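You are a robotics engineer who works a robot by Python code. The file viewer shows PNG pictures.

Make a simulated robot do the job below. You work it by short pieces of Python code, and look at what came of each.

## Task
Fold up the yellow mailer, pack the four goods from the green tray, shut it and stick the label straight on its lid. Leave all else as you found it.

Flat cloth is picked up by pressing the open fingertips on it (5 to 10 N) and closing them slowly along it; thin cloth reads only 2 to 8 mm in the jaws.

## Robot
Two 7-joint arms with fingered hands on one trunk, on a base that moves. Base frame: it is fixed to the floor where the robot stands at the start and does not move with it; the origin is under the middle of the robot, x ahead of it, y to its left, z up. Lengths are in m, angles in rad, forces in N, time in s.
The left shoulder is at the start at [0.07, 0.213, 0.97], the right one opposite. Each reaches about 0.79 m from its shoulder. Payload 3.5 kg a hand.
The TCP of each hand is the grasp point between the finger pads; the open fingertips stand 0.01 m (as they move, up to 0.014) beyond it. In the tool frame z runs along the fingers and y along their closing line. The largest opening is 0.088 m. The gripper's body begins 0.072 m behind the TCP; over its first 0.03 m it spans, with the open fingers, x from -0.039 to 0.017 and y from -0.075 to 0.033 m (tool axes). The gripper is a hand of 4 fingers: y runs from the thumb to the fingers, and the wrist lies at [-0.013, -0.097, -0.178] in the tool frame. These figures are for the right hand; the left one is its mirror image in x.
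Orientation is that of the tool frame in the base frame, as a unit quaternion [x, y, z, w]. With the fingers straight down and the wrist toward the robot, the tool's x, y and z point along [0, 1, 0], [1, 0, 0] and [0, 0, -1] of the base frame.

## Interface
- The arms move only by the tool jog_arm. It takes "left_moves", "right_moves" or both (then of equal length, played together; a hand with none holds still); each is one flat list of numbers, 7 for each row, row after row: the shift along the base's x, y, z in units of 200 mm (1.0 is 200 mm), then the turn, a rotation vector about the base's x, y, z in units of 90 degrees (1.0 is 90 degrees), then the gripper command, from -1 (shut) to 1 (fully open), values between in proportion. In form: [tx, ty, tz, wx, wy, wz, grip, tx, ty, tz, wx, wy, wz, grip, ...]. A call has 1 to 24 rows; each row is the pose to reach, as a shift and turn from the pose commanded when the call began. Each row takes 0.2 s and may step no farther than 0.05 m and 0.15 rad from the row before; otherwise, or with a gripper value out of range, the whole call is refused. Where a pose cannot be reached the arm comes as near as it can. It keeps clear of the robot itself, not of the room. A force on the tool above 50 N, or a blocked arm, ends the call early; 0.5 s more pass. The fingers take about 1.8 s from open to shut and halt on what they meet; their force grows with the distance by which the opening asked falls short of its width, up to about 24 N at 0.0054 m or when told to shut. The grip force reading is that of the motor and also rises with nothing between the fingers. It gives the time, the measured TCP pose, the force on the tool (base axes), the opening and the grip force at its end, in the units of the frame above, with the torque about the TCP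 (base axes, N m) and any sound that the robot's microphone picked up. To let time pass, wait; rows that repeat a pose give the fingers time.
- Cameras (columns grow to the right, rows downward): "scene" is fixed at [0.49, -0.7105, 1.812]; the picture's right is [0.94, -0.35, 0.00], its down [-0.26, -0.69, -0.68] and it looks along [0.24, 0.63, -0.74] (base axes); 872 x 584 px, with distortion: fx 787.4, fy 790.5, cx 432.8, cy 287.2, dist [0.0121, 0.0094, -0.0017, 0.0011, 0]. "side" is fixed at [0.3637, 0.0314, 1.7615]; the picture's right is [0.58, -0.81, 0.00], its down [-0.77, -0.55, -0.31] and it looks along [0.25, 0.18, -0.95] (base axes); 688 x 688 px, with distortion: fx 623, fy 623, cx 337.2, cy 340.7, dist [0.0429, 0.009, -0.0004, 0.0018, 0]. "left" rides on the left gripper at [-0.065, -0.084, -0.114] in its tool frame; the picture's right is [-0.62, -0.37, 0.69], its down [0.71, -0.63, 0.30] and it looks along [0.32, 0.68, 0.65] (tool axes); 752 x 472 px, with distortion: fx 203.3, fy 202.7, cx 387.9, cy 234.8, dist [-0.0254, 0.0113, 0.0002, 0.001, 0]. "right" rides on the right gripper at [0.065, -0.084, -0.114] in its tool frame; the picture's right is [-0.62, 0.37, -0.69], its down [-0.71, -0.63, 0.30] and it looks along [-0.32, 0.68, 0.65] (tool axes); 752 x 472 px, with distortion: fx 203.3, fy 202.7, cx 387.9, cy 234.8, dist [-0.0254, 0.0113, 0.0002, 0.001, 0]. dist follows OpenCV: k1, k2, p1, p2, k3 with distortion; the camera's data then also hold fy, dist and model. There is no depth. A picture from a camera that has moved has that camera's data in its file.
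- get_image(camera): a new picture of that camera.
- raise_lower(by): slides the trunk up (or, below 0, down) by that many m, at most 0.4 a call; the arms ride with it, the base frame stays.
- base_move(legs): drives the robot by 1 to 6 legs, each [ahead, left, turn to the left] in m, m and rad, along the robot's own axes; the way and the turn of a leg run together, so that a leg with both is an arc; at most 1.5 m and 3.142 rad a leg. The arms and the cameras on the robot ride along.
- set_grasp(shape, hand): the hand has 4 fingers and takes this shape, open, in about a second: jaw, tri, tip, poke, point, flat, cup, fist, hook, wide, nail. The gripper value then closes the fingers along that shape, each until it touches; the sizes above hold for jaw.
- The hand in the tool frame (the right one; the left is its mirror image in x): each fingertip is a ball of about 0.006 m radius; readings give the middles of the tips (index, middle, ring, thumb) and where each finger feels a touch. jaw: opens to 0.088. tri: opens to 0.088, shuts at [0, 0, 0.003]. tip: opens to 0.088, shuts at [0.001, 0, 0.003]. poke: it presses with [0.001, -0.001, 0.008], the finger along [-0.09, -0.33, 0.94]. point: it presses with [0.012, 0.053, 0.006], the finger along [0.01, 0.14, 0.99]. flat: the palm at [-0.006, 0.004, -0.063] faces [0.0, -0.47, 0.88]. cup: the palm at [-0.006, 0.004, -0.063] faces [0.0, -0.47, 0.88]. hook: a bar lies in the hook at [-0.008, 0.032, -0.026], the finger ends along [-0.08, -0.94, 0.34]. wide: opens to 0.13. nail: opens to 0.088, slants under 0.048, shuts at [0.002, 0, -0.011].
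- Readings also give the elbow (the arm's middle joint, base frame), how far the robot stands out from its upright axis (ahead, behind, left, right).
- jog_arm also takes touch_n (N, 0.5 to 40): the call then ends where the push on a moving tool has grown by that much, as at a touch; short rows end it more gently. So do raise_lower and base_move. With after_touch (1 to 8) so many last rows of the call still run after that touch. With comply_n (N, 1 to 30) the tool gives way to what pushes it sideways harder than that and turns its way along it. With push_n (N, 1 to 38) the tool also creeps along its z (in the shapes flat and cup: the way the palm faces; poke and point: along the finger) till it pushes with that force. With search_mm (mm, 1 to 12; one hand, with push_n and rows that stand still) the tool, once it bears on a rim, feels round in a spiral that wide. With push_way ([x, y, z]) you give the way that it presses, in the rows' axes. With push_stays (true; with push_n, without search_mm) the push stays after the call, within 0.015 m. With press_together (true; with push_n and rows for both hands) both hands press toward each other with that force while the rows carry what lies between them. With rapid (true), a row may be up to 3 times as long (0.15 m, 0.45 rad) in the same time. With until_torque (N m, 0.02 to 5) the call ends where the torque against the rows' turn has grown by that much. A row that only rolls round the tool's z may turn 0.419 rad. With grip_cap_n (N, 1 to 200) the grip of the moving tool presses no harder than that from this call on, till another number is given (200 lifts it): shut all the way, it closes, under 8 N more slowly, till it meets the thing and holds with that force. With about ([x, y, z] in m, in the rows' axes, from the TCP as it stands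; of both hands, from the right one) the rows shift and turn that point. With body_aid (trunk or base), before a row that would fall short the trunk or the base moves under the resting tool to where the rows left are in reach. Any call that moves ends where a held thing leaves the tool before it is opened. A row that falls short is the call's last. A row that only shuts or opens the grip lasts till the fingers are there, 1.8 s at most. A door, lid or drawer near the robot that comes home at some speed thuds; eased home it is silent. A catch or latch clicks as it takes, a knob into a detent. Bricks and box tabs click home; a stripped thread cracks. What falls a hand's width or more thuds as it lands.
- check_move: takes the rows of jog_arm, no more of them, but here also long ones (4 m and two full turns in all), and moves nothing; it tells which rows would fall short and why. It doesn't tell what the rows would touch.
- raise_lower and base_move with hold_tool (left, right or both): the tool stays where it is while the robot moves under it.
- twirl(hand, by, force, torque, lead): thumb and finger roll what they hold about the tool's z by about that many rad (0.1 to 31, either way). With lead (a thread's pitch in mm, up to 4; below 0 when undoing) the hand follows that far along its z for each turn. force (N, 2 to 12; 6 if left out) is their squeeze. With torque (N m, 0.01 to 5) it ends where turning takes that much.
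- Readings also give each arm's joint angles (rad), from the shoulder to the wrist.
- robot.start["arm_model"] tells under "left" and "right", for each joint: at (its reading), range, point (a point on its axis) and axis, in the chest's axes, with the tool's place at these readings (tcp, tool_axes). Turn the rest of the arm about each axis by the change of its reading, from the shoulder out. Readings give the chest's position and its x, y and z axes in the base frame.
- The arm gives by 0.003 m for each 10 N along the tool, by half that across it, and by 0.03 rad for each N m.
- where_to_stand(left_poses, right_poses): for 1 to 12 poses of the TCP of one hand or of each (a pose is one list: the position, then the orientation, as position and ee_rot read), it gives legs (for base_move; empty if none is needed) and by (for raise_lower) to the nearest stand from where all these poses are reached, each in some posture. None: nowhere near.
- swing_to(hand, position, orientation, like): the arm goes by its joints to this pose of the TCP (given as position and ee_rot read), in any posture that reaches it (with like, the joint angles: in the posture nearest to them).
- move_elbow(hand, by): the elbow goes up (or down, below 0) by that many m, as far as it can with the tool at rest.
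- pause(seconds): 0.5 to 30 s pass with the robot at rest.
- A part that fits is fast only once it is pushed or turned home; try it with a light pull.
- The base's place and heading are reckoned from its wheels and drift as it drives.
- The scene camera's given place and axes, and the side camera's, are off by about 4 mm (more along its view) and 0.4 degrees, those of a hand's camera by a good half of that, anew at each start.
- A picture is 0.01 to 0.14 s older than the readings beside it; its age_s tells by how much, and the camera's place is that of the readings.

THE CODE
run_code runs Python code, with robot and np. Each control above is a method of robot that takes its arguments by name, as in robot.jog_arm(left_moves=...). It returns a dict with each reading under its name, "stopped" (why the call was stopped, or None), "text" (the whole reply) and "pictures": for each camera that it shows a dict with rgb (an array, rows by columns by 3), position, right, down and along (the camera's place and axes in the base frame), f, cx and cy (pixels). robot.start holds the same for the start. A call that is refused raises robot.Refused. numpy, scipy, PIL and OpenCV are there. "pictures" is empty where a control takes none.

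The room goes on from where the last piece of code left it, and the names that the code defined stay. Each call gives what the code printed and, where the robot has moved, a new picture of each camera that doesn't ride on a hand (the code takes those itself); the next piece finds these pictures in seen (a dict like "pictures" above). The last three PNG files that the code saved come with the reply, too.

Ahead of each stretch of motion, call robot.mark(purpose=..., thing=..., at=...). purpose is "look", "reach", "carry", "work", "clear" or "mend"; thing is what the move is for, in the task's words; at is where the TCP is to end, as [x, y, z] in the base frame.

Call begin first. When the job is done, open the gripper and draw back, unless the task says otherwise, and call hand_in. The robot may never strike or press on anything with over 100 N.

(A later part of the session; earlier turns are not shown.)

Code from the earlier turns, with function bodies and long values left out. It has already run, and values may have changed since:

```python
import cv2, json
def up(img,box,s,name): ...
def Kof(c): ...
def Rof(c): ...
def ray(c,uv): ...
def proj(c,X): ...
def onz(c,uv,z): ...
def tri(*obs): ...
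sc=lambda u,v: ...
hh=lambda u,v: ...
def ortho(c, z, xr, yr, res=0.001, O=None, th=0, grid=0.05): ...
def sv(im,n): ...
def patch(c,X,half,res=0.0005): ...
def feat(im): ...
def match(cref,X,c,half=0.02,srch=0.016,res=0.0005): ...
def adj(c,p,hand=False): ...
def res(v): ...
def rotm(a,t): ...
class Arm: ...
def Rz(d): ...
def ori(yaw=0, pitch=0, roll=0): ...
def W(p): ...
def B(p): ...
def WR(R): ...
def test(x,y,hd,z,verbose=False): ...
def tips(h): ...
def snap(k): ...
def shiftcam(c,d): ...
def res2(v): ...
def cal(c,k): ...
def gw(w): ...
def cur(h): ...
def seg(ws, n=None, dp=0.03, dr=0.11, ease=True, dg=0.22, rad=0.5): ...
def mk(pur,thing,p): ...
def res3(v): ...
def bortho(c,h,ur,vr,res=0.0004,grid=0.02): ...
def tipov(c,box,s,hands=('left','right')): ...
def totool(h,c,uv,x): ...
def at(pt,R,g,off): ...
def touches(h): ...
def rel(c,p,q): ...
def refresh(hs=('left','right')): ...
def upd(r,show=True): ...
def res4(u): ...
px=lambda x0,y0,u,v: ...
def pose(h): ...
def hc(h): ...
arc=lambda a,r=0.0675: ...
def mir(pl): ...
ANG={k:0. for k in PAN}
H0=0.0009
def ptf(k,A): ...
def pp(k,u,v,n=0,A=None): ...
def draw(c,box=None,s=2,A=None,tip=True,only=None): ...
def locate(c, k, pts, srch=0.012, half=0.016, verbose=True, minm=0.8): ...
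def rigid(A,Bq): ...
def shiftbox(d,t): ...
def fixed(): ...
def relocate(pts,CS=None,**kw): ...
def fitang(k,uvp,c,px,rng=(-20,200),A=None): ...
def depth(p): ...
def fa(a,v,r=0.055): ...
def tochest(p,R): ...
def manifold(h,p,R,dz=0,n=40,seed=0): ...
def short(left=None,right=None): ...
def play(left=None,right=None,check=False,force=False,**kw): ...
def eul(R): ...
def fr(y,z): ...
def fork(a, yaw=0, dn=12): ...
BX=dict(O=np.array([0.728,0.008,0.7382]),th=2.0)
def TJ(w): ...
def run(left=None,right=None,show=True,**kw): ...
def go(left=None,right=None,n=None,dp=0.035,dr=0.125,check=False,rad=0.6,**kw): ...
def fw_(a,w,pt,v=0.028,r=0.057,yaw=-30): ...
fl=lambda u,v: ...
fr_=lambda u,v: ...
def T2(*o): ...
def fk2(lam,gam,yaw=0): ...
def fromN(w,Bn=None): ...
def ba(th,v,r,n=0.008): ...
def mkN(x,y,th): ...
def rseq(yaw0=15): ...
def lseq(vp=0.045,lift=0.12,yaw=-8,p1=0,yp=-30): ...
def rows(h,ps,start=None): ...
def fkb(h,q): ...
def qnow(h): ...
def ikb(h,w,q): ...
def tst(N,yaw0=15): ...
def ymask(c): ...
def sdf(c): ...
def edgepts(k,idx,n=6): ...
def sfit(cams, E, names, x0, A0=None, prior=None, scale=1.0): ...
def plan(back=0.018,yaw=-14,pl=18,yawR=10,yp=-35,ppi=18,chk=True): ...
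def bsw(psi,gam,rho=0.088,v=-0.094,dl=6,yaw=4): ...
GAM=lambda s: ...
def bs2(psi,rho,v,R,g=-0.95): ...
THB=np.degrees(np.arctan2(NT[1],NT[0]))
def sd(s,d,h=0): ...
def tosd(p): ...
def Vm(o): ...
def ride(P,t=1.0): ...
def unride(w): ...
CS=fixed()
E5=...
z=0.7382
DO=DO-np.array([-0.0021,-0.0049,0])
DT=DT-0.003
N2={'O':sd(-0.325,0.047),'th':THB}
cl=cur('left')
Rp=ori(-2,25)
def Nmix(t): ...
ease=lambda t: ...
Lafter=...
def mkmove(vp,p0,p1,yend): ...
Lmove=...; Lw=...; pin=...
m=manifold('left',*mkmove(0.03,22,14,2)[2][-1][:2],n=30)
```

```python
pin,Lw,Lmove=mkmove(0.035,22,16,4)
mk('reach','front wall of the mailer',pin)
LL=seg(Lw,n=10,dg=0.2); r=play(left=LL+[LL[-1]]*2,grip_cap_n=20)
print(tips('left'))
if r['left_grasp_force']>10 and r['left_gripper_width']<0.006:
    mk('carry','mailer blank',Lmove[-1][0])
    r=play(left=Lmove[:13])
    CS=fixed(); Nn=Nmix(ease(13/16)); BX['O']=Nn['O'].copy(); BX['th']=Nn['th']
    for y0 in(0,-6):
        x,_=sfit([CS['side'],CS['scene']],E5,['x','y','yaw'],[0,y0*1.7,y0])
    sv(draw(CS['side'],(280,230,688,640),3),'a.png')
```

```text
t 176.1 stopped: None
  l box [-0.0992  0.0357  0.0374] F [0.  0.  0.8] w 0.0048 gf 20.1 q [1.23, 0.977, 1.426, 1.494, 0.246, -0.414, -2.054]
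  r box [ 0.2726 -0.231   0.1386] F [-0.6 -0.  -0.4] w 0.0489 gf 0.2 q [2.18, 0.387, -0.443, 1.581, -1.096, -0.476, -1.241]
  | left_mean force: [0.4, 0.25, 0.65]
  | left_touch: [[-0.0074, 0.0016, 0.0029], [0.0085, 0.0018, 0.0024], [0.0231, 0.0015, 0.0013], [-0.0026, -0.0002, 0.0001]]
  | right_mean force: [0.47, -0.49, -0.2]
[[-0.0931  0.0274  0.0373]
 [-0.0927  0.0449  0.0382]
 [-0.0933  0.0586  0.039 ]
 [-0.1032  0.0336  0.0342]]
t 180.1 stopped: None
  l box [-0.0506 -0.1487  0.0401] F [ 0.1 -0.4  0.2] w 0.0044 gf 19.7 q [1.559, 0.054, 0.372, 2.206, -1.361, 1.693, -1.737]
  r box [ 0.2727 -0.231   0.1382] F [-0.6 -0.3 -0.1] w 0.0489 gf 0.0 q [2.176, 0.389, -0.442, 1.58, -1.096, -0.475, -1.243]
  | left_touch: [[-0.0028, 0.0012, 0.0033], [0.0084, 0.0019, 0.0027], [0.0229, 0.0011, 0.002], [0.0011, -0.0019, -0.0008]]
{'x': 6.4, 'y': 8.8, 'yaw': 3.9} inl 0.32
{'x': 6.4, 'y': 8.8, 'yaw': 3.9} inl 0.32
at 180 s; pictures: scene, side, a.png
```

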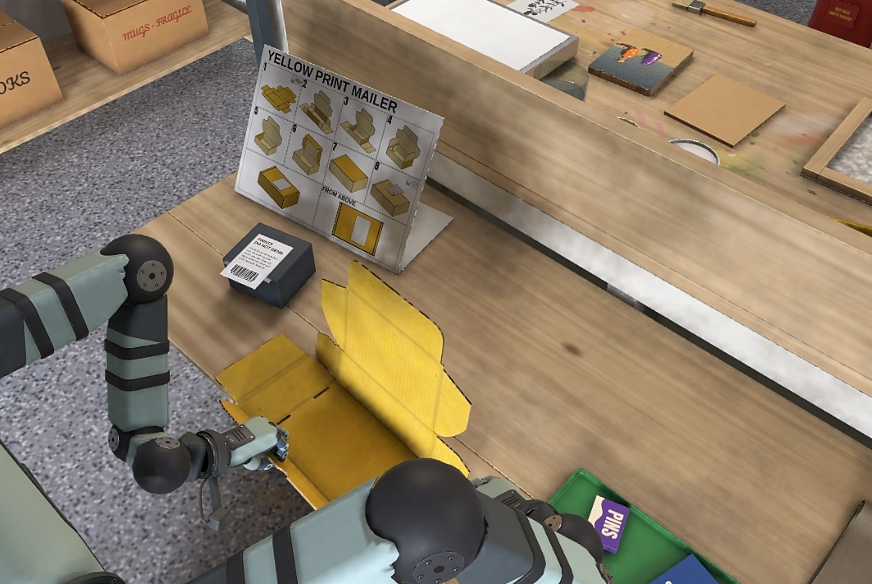

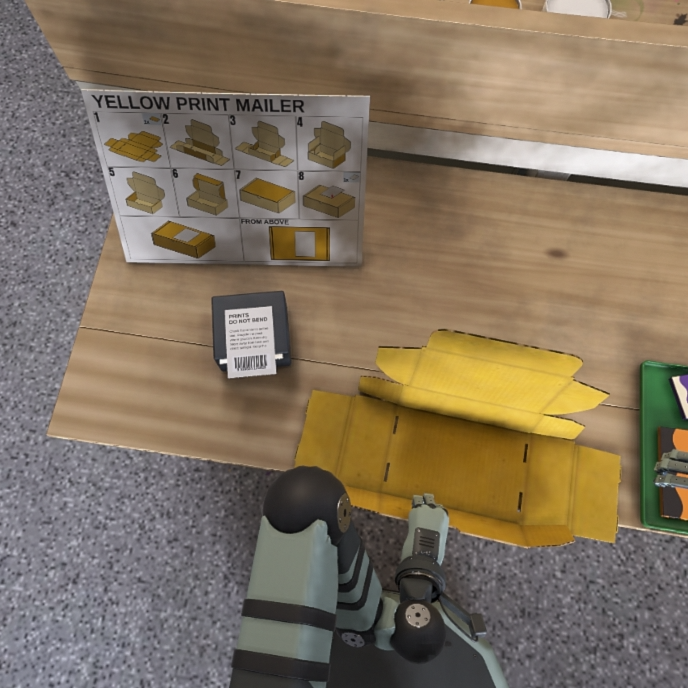

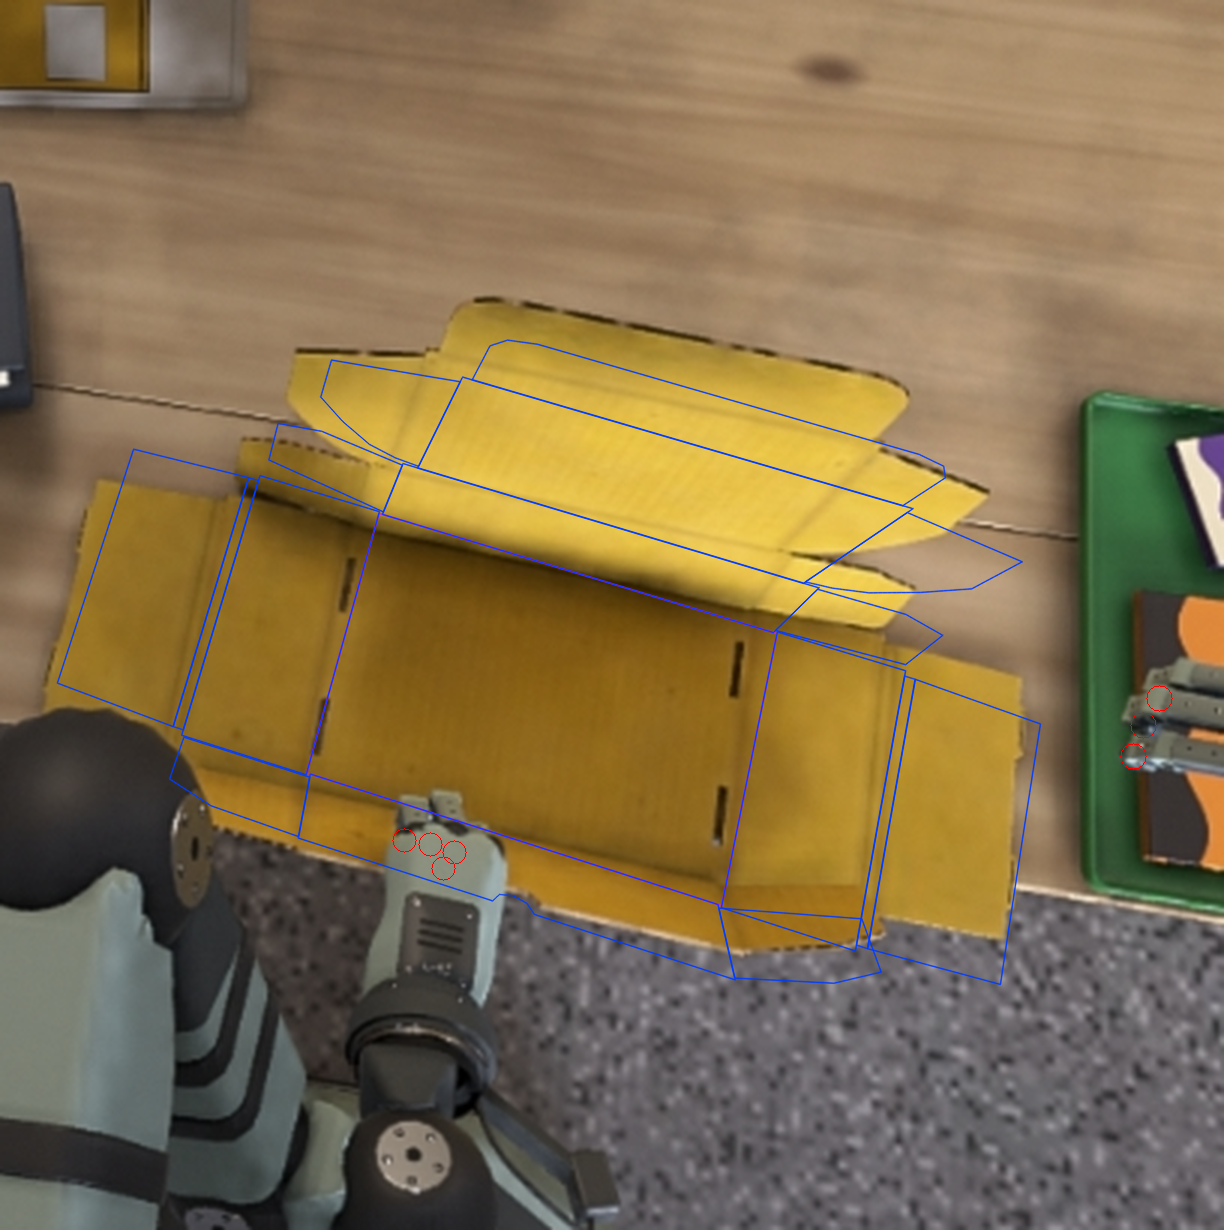

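```python
def ymask(c):
    hsv=cv2.cvtColor(c['rgb'],cv2.COLOR_RGB2HSV).astype(float)
    s=hsv[...,1]/255; h=hsv[...,0]*2
    return (h>30)&(h<58)&((s>0.66)|((s>0.52)&(h>43)))&(hsv[...,2]>50)
x,_=sfit([CS['side'],CS['scene'],hc('right')],E5,['x','y','yaw','B','F'],[6,9,4,79,56],prior={'B':(79.4,1)})
shiftbox(x[:2]/1000,x[2]); print(tosd(BX['O']),BX['th']-THB)
cl=cur('left'); print(cl[0],eul(cl[1]))
Lend=fromN((cl[0]+[0,0,-0.002],cl[1],-1),N2)
Rh=ori(72,2); g=gw(0.06)
Rw=[cur('right')]+[fromN(w,N2) for w in[(np.array([0.012,-0.08,0.105]),Rh,g),(np.array([0.022,-0.04,0.06]),Rh,g),(np.array([0.024,-0.036,0.019]),Rh,g)]]
LL=seg([cl,Lend],n=4); RR=seg(Rw,n=11)
print(short(left=LL,right=RR))
mk('reach','base of the mailer',Rw[-1][0])
r=play(left=LL,right=RR)
r=play(right=[cur('right')]*7,push_n=28,push_way=[0,0,-1],push_stays=True)
BX['O']=N2['O'].copy(); BX['th']=N2['th']; CS=fixed()
x,_=sfit([CS['side'],CS['scene'],hc('right'),hc('left')],E5,['x','y','yaw','B','F'],[0,0,0,79,56],prior={'B':(79.4,1)})
print(tips('left'),tips('right'))
sv(draw(CS['side'],(280,300,688,600),3),'a.png'); sv(draw(hc('left'),None,1.6),'b.png'); sv(draw(hc('right'),None,1.6),'c.png')
```

```text
{'x': -1.2, 'y': 7.5, 'yaw': 5.0, 'B': 74.2, 'F': 61.9} inl 0.6
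box now {'O': array([ 0.587 , -0.0589,  0.7382]), 'th': np.float64(23.590386089003882)}
[-0.3174  0.0565  0.    ] -3.22748849346328
[-0.095   0.0349  0.0401] [-0.1 17.1  0.3]
None
t 183.3 stopped: None
  l box [-0.1052  0.0215  0.0389] F [ 0.1 -0.7  2.4] w 0.0046 gf 19.9 q [1.531, 0.045, 0.466, 2.206, -1.194, 1.799, -1.613]
  r box [ 0.0152 -0.0434  0.0194] F [-0.  -0.1 -0.5] w 0.0602 gf 0.1 q [1.902, -0.148, -0.068, 1.52, -0.71, -0.014, -0.969]
  | left_touch: [[-0.0025, 0.002, 0.0024], [0.0088, 0.0016, 0.0028], [0.0227, 0.003, 0.0029], [0.0001, -0.002, -0.0004]]
t 185.4 stopped: None
  l box [-0.1065  0.022   0.0384] F [ 1.6  1.2 -0.5] w 0.0039 gf 20.1 q [1.522, 0.051, 0.469, 2.197, -1.197, 1.794, -1.623]
  r box [ 0.018  -0.0423  0.0116] F [-1.3 -2.5 27.3] w 0.056 gf 5.8 q [1.873, -0.157, -0.068, 1.473, -0.688, -0.028, -0.949]
  | left_mean force: [1.2, 0.85, 0.13]
  | left_touch: [[-0.0062, 0.0018, 0.0042], [0.0094, 0.0022, 0.0027], [0.024, 0.0016, 0.0019], [-0.0006, -0.0018, -0.0003]]
  | right_mean force: [-1.17, 0.6, 20.93]
  | right_still pressing with: 28
  | right_touch: [[0.0085, 0.0331, 0.0097], [-0.0053, 0.0316, 0.0094], -, [0.0045, -0.0424, 0.0092]]
{'x': 0.8, 'y': -2.0, 'yaw': -0.3, 'B': 73.7, 'F': 56.7} inl 0.46
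[[-0.0899  0.0294  0.0369]
 [-0.0892  0.0445  0.0387]
 [-0.0898  0.0596  0.039 ]
 [-0.1     0.0347  0.0362]] [[ 0.0302 -0.0047  0.0074]
 [ 0.0441 -0.0076  0.0091]
 [ 0.0582 -0.0091  0.0121]
 [ 0.012  -0.071   0.0083]]
at 185 s; pictures: scene, side, a.png, b.png, c.png
```

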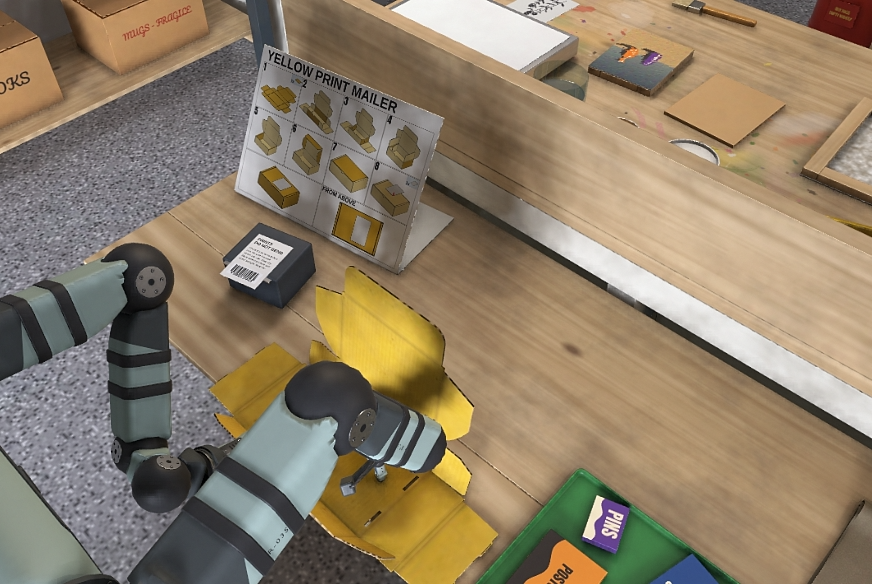

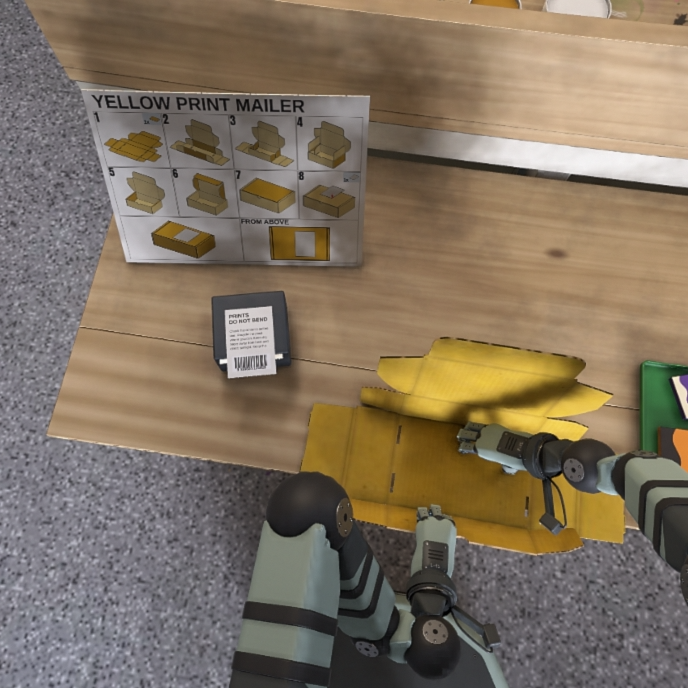

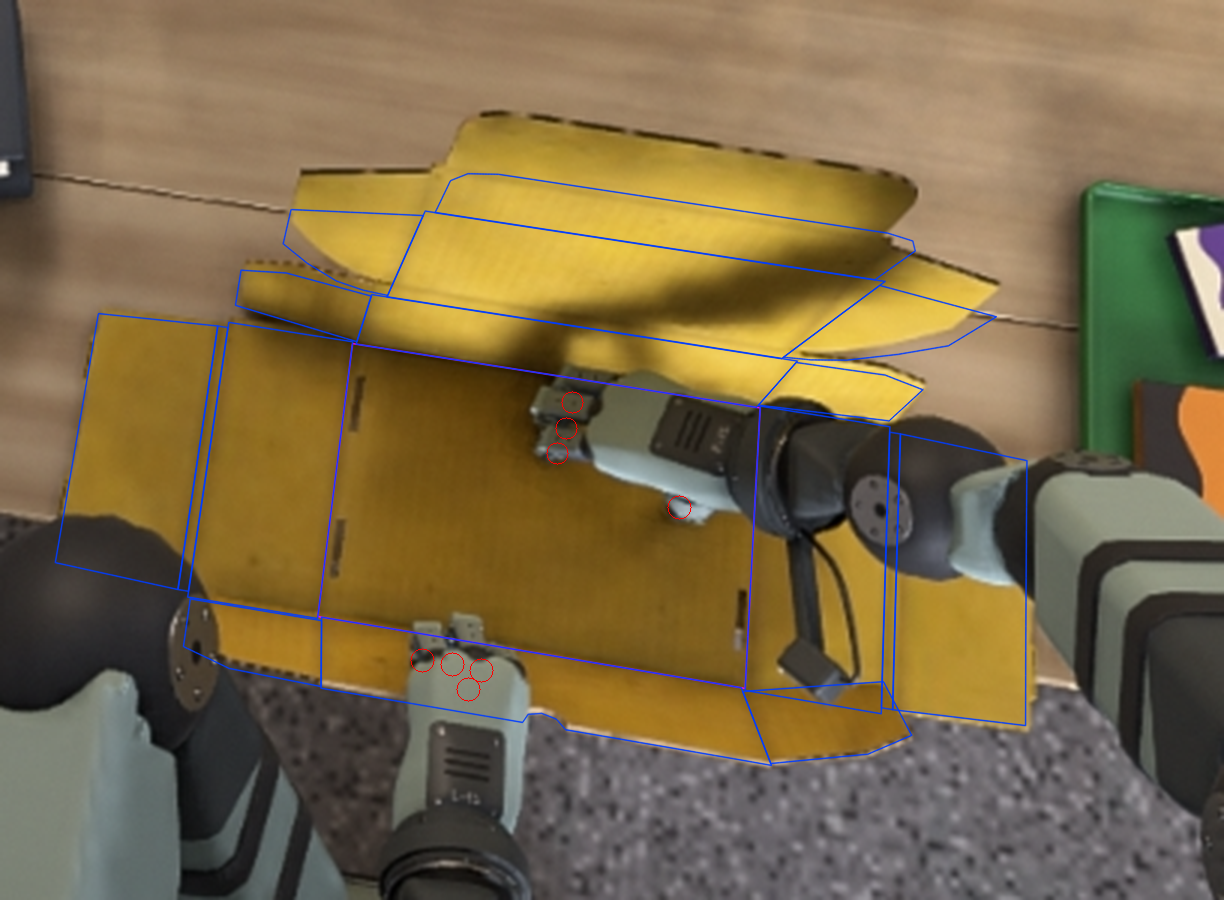

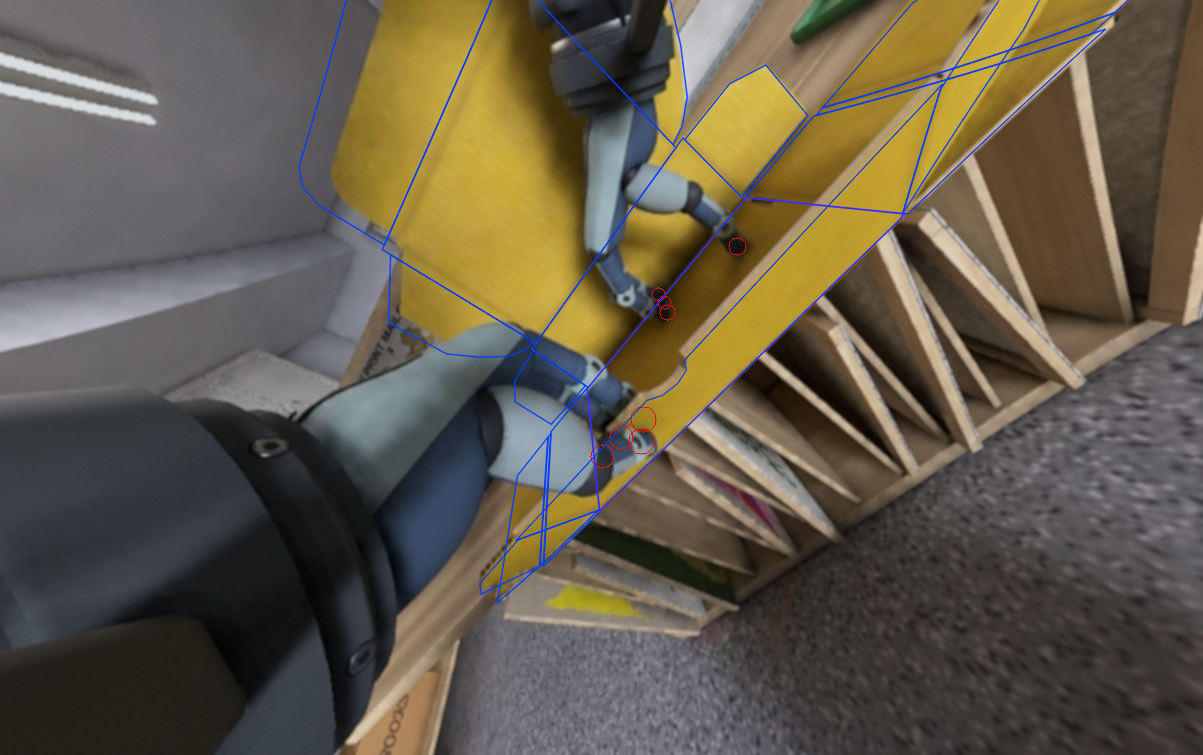

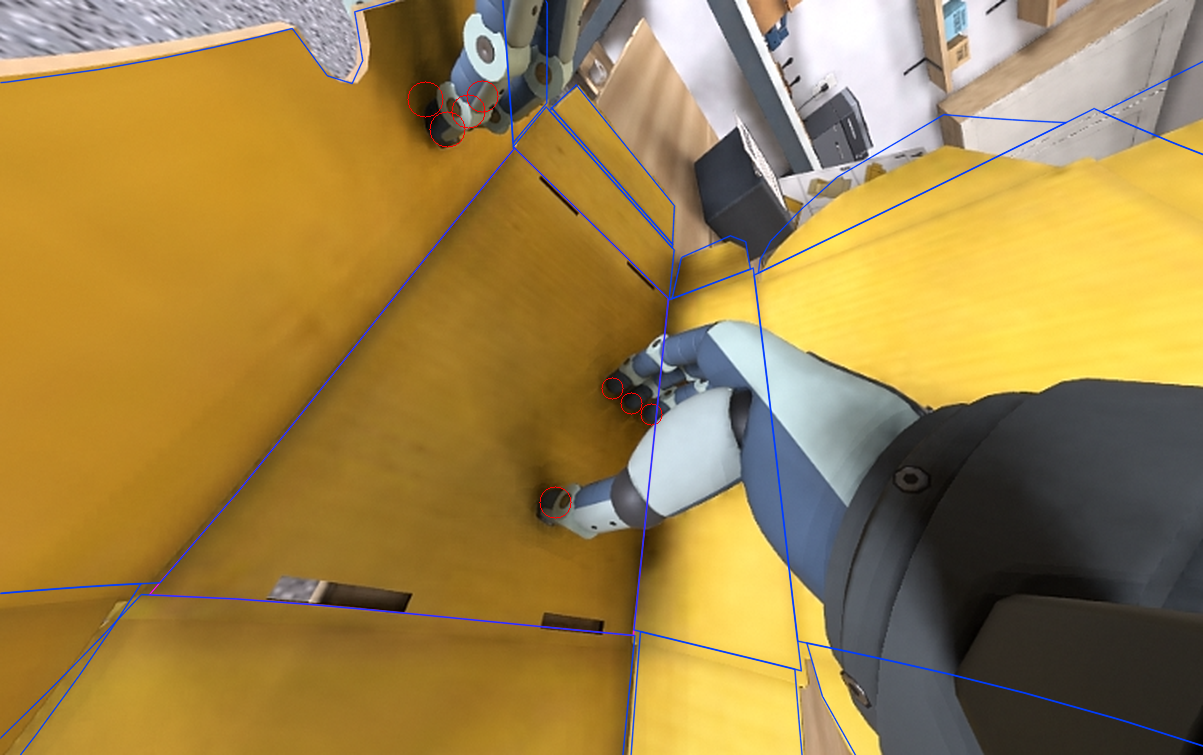

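```python
x,_=sfit([CS['side'],CS['scene'],hc('right'),hc('left')],E5,['x','y','yaw','B','lid','F'],[0,0,0,75,6,56])
shiftbox(x[:2]/1000,x[2]); ANG.update(B=x[3],lid=x[4],F=x[5])
def fth(th,r,v,yaw,pit,w=0.03):
    t=np.radians(th); p=np.array([-0.074-r*np.cos(t)-0.0075*np.sin(t),v,H0+r*np.sin(t)-0.0075*np.cos(t)])
    return at(p,ori(yaw,pit),gw(w),TJ(w))
cl=cur('left')
for pe,ye in((5,-12),(10,-15),(0,-10),(12,-8)):
    FW=[fth(57,0.054,0.04,0,16,0.026),fth(75,0.058,0.043,-3,14),fth(95,0.057,0.046,-6,11),fth(115,0.055,0.048,ye*.7,8),fth(132,0.053,0.05,ye,pe),fth(146,0.051,0.05,ye,pe)]
    s=short(left=FW); print(pe,ye,s)
    if s is None: break
mk('work','front wall of the mailer',FW[-1][0])
LL=seg([cl,FW[0]],n=4)+seg(FW[:5],n=12,ease=False)
r=play(left=LL+[LL[-1]]*2)
print(tips('left'),tips('right'))
CS=fixed()
sv(draw(CS['side'],(280,300,688,600),3,A={'F':132,'eFR':0}),'a.png'); sv(draw(hc('right'),None,1.6,A={'F':132,'eFR':0}),'c.png')
```

```text
{'x': 1.8, 'y': -1.9, 'yaw': -0.4, 'B': 75.8, 'lid': 5.5, 'F': 56.2} inl 0.47
box now {'O': array([ 0.5845, -0.0709,  0.7382]), 'th': np.float64(26.429043030493247)}
5 -12 None
t 189.3 stopped: stopped in row 18 (right hand): the held thing left the tool; the commanded pose is now the measured one
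  l box [-0.0303  0.049   0.0528] F [-10.9   0.3   4.2] w 0.028 gf 0.0 q [0.25, 0.241, 2.382, 2.07, -0.463, 1.47, -2.995]
  r box [ 0.0263 -0.033   0.0122] F [ 4.9  1.6 25.6] w 0.0602 gf 0.1 q [1.866, -0.159, -0.07, 1.461, -0.684, -0.024, -0.953]
  | left_mean force: [-9.73, -5.58, 9.23]
  | left_touch: [-, -, -, [0.0009, -0.0173, 0.0028]]
  | right_mean force: [1.38, 2.44, 28.73]
  | right_still pressing with: 28
  | right_touch: [[0.0077, 0.0383, 0.0095], -, -, [-0.0033, -0.0432, 0.0078]]
[[-0.0109  0.0399  0.0516]
 [-0.0082  0.0536  0.0506]
 [-0.0051  0.0677  0.0533]
 [-0.0496  0.0539  0.0495]] [[ 0.0323  0.0022  0.0093]
 [ 0.0458 -0.0011  0.0103]
 [ 0.0591 -0.0061  0.013 ]
 [ 0.0192 -0.0705  0.01  ]]
at 189 s; pictures: scene, side, a.png, c.png
```

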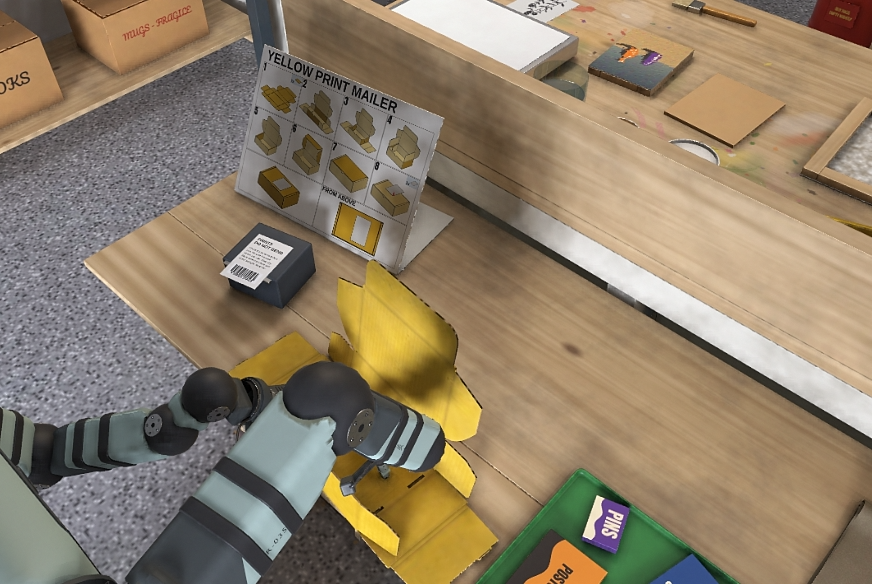

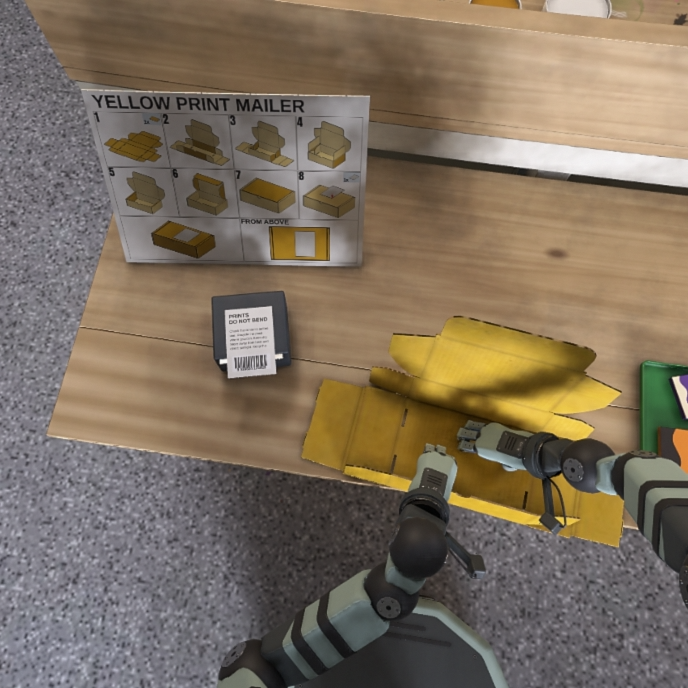

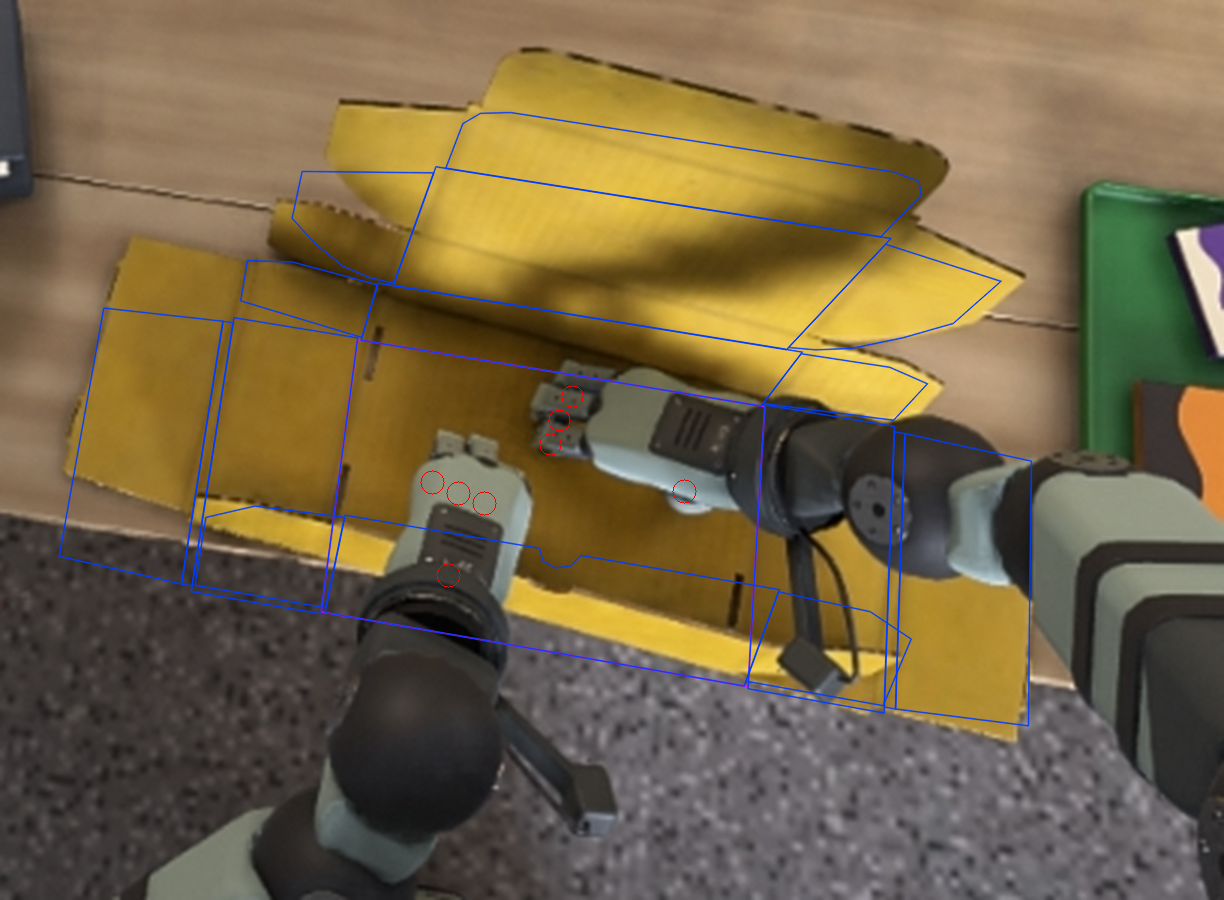

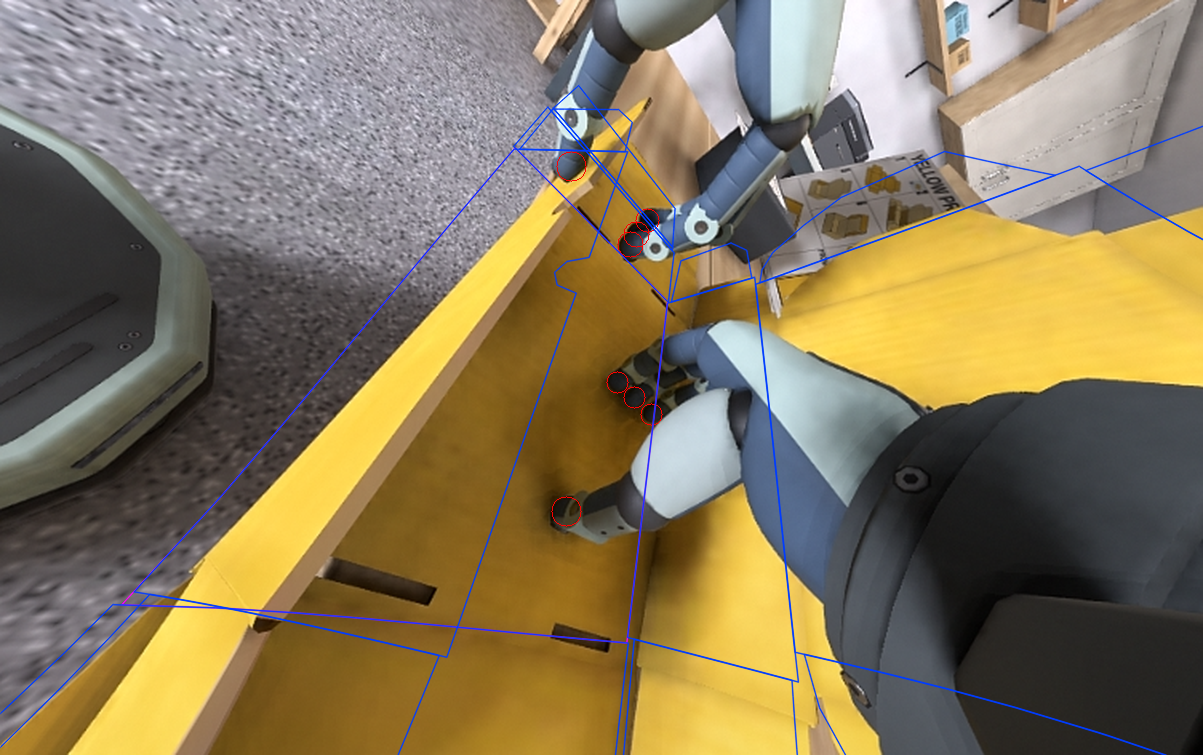

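```python
E6=edgepts('iL',[0,1,2],5)+edgepts('iR',[0,1,2],5)+edgepts('oL',[2],3)+edgepts('tuck',[0,3,6])+edgepts('dR',[2,3,4,5],3)+edgepts('eBL',[2,3],3)+edgepts('eBR',[2,3],3)+edgepts('dL',[2,3,4,5],3)+edgepts('F',[8],8)
x,_=sfit([CS['side'],CS['scene'],hc('left')],E6,['x','y','yaw','B','lid'],[16,-6,-5,75,5])
shiftbox(x[:2]/1000,x[2]); ANG.update(B=x[3],lid=x[4]); print(tosd(BX['O']),BX['th']-THB); print(tips('left'),tips('right'))
A={'F':110,'eFR':20}
sv(draw(CS['scene'],(300,400,540,584),5,A=A),'a.png'); sv(draw(hc('left'),None,1.8,A=A),'b.png'); sv(draw(hc('right'),None,1.6,A=A),'c.png')
```

```text
{'x': 16.0, 'y': 0.6, 'yaw': -5.8, 'B': 73.2, 'lid': 6.9} inl 0.52
box now {'O': array([ 0.5985, -0.0632,  0.7382]), 'th': np.float64(20.660514654416332)}
[-0.3265  0.0648  0.    ] -6.15735992805083
[[-0.0306  0.0364  0.0516]
 [-0.0293  0.0503  0.0506]
 [-0.0277  0.0647  0.0533]
 [-0.0706  0.0464  0.0495]] [[ 0.0161  0.0033  0.0093]
 [ 0.0299  0.0013  0.0103]
 [ 0.0436 -0.0023  0.013 ]
 [ 0.0104 -0.0704  0.01  ]]
at 189 s; pictures: a.png, b.png, c.png
```

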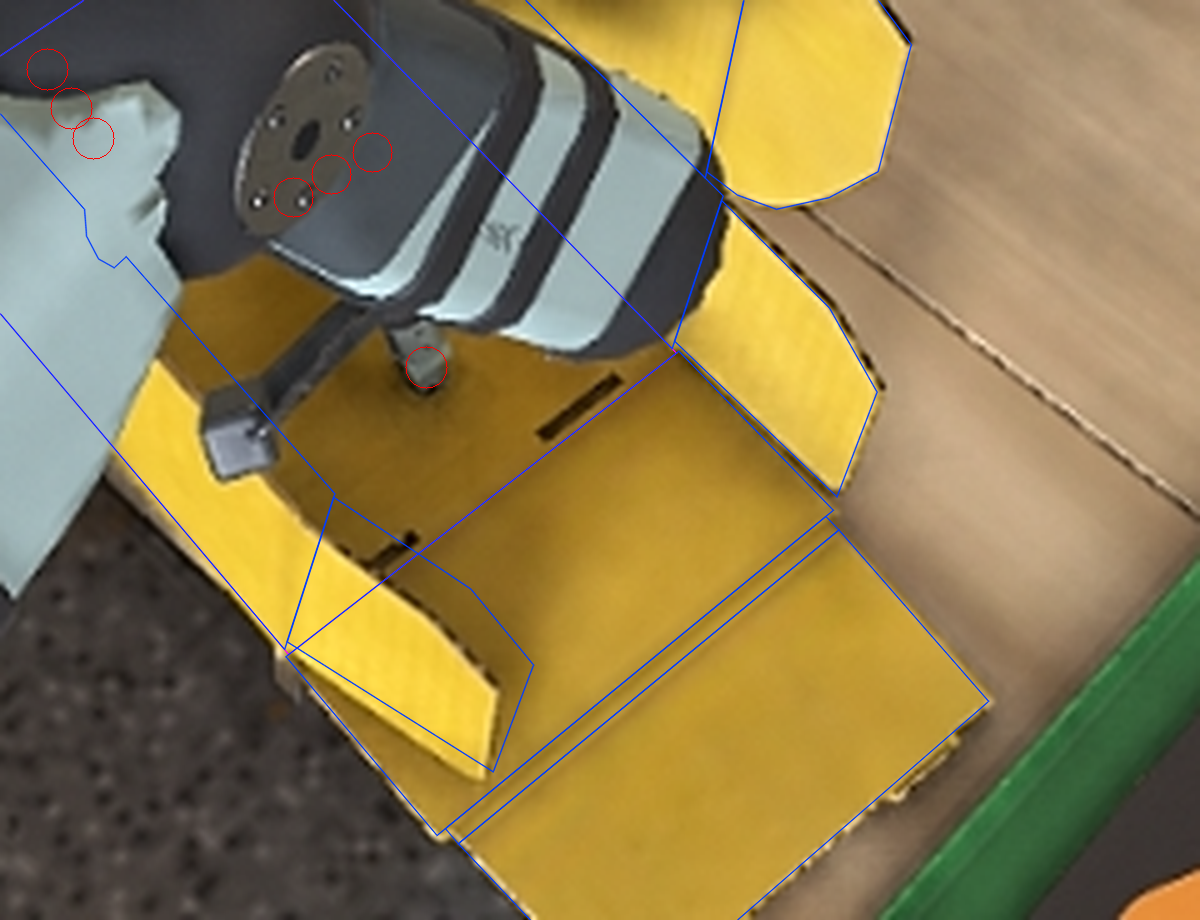

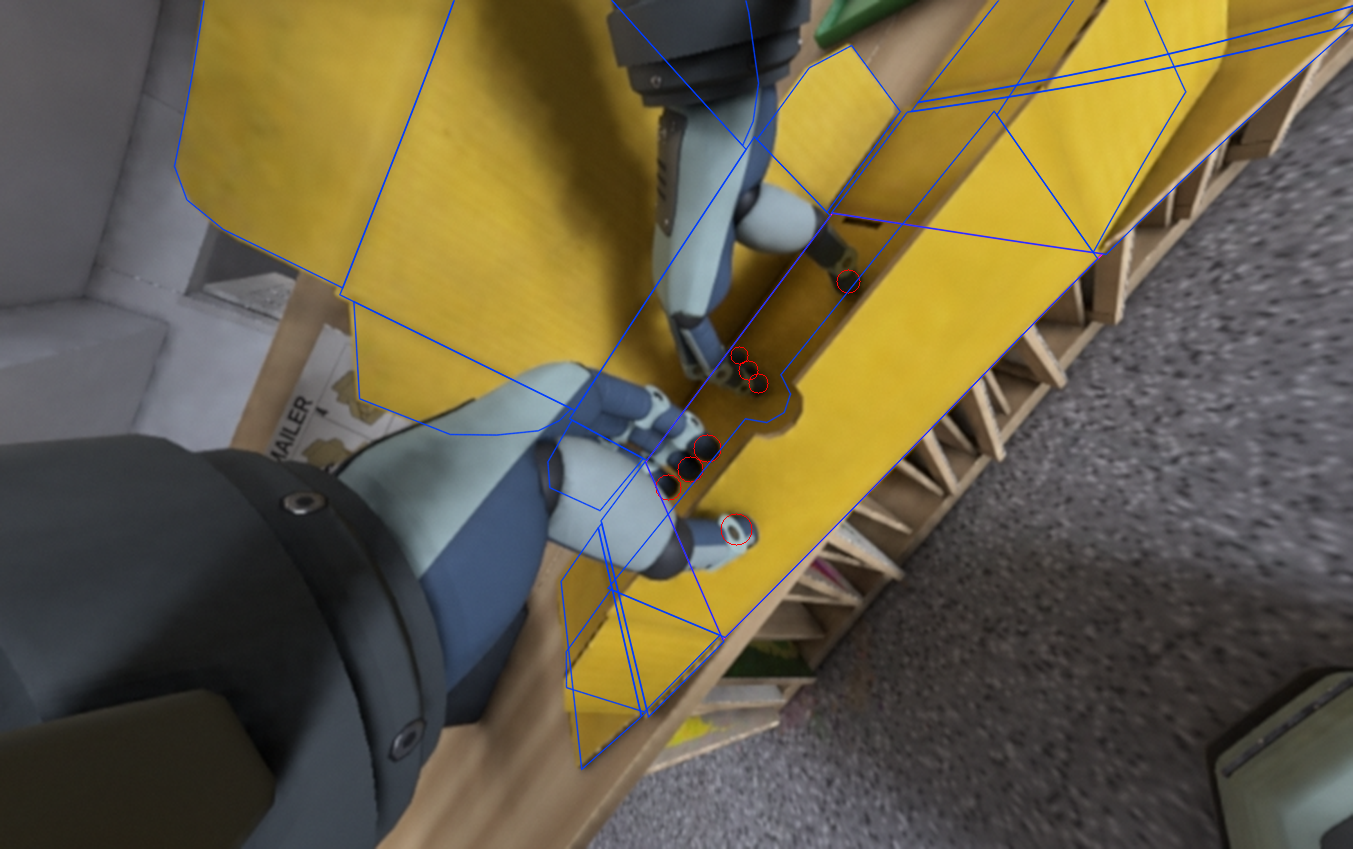

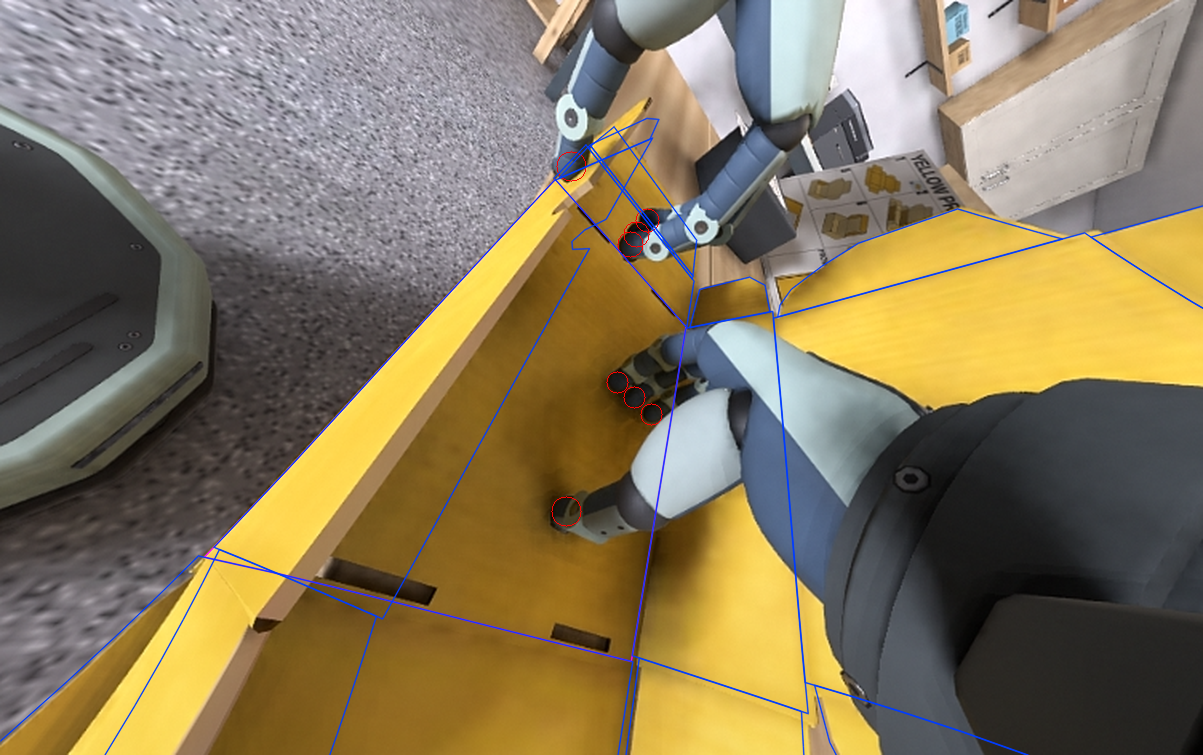

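```python
cl=cur('left'); print(cl[0],eul(cl[1]))
for ye in(-4,-12,-20,4):
    H1=fth(88,0.054,0.047,-6,-2,0.04); H2=fth(85,0.059,0.047,ye,-16,0.075); H3=fth(85,0.060,0.047,ye,-26.5,0.088)
    s=short(left=[H1,H2,H3]); print(ye,s)
    if s is None: break
print(H3[0]+H3[1]@[-0.005,0.049,0.002])
if s is None:
    mk('reach','base and front wall of the mailer',H3[0])
    r=play(left=seg([cl,H1,H2,H3],n=10,dg=0.2))
    print(tips('left'))
    if not r['stopped']:
        r=play(left=[cur('left')]*7,push_n=24,push_way=[0,0,-1],push_stays=True)
        print(tips('left'))
    CS=fixed(); x,_=sfit([CS['side'],CS['scene'],hc('left')],E6,['x','y','yaw','B','lid'],[0,0,0,73,6])
    A={'F':85,'eFR':17}
    sv(draw(hc('left'),None,1.6,A=A),'b.png'); sv(draw(hc('right'),None,1.6,A=A),'c.png')
```

```text
[-0.0509  0.0435  0.0528] [-5.6  4.  -0.3]
-4 left hand would fall short: row 2, 3 (row 2: joint 3, 7 at its end (1 is at the shoulder); short by 0.004 m and 0.052 rad; another posture of the arm reaches the last pose; with body_aid the robot looks for a place from which the rows are in reach)
-12 left hand would fall short: row 2, 3 (row 2: joint 3, 7 at its end (1 is at the shoulder); short by 0.01 m and 0.157 rad; another posture of the arm reaches the last pose; with body_aid the robot looks for a place from which the rows are in reach)
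-20 left hand would fall short: row 2, 3 (row 2: joint 3, 7 at its end (1 is at the shoulder); short by 0.013 m and 0.279 rad; another posture of the arm reaches the last pose; with body_aid the robot looks for a place from which the rows are in reach)
4 None
[0.0025 0.0482 0.0156]
t 191.8 stopped: None
  l box [-0.0388  0.0474  0.0396] F [-1.2  0.9  1.4] w 0.0746 gf 0.1 q [0.459, 0.002, 2.559, 1.684, -0.424, 1.904, -3.016]
  r box [ 0.0177 -0.0343  0.0122] F [ 7.8 -1.9 30.3] w 0.0612 gf 0.0 q [1.868, -0.159, -0.073, 1.457, -0.682, -0.03, -0.956]
  | left_touch: [-, -, -, [0.0003, -0.0414, -0.0131]]
  | right_still pressing with: 28
  | right_touch: [-, -, -, [0.0017, -0.0422, 0.0084]]
[[-0.0002  0.0451  0.0187]
 [-0.0005  0.0594  0.0182]
 [ 0.0003  0.0733  0.0208]
 [-0.0828  0.0452  0.0581]]
t 194.1 stopped: None
  l box [-0.0366  0.0447  0.031 ] F [-4.1  3.9 23.1] w 0.0769 gf 0.1 q [0.443, -0.003, 2.557, 1.662, -0.424, 1.85, -3.012]
  r box [ 0.017  -0.0341  0.0121] F [11.4 -0.8 28.8] w 0.0632 gf 0.2 q [1.861, -0.157, -0.073, 1.447, -0.684, -0.033, -0.956]
  | left_mean force: [-3.85, 0.5, 14.81]
  | left_still pressing with: 24
  | left_touch: [-, [0.0069, 0.0508, 0.0094], -, [-0.0014, -0.0421, -0.0242]]
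  | right_mean force: [11.1, 1.76, 27.42]
  | right_still pressing with: 28
  | right_touch: [-, -, -, [0.0024, -0.0425, 0.0093]]
[[ 0.0094  0.0427  0.0097]
 [ 0.0053  0.0573  0.0094]
 [ 0.0092  0.0714  0.0105]
 [-0.0824  0.041   0.0505]]
{'x': 0.1, 'y': -1.6, 'yaw': -0.2, 'B': 72.4, 'lid': 7.7} inl 0.52
at 197 s; pictures: scene, side, b.png, c.png
```

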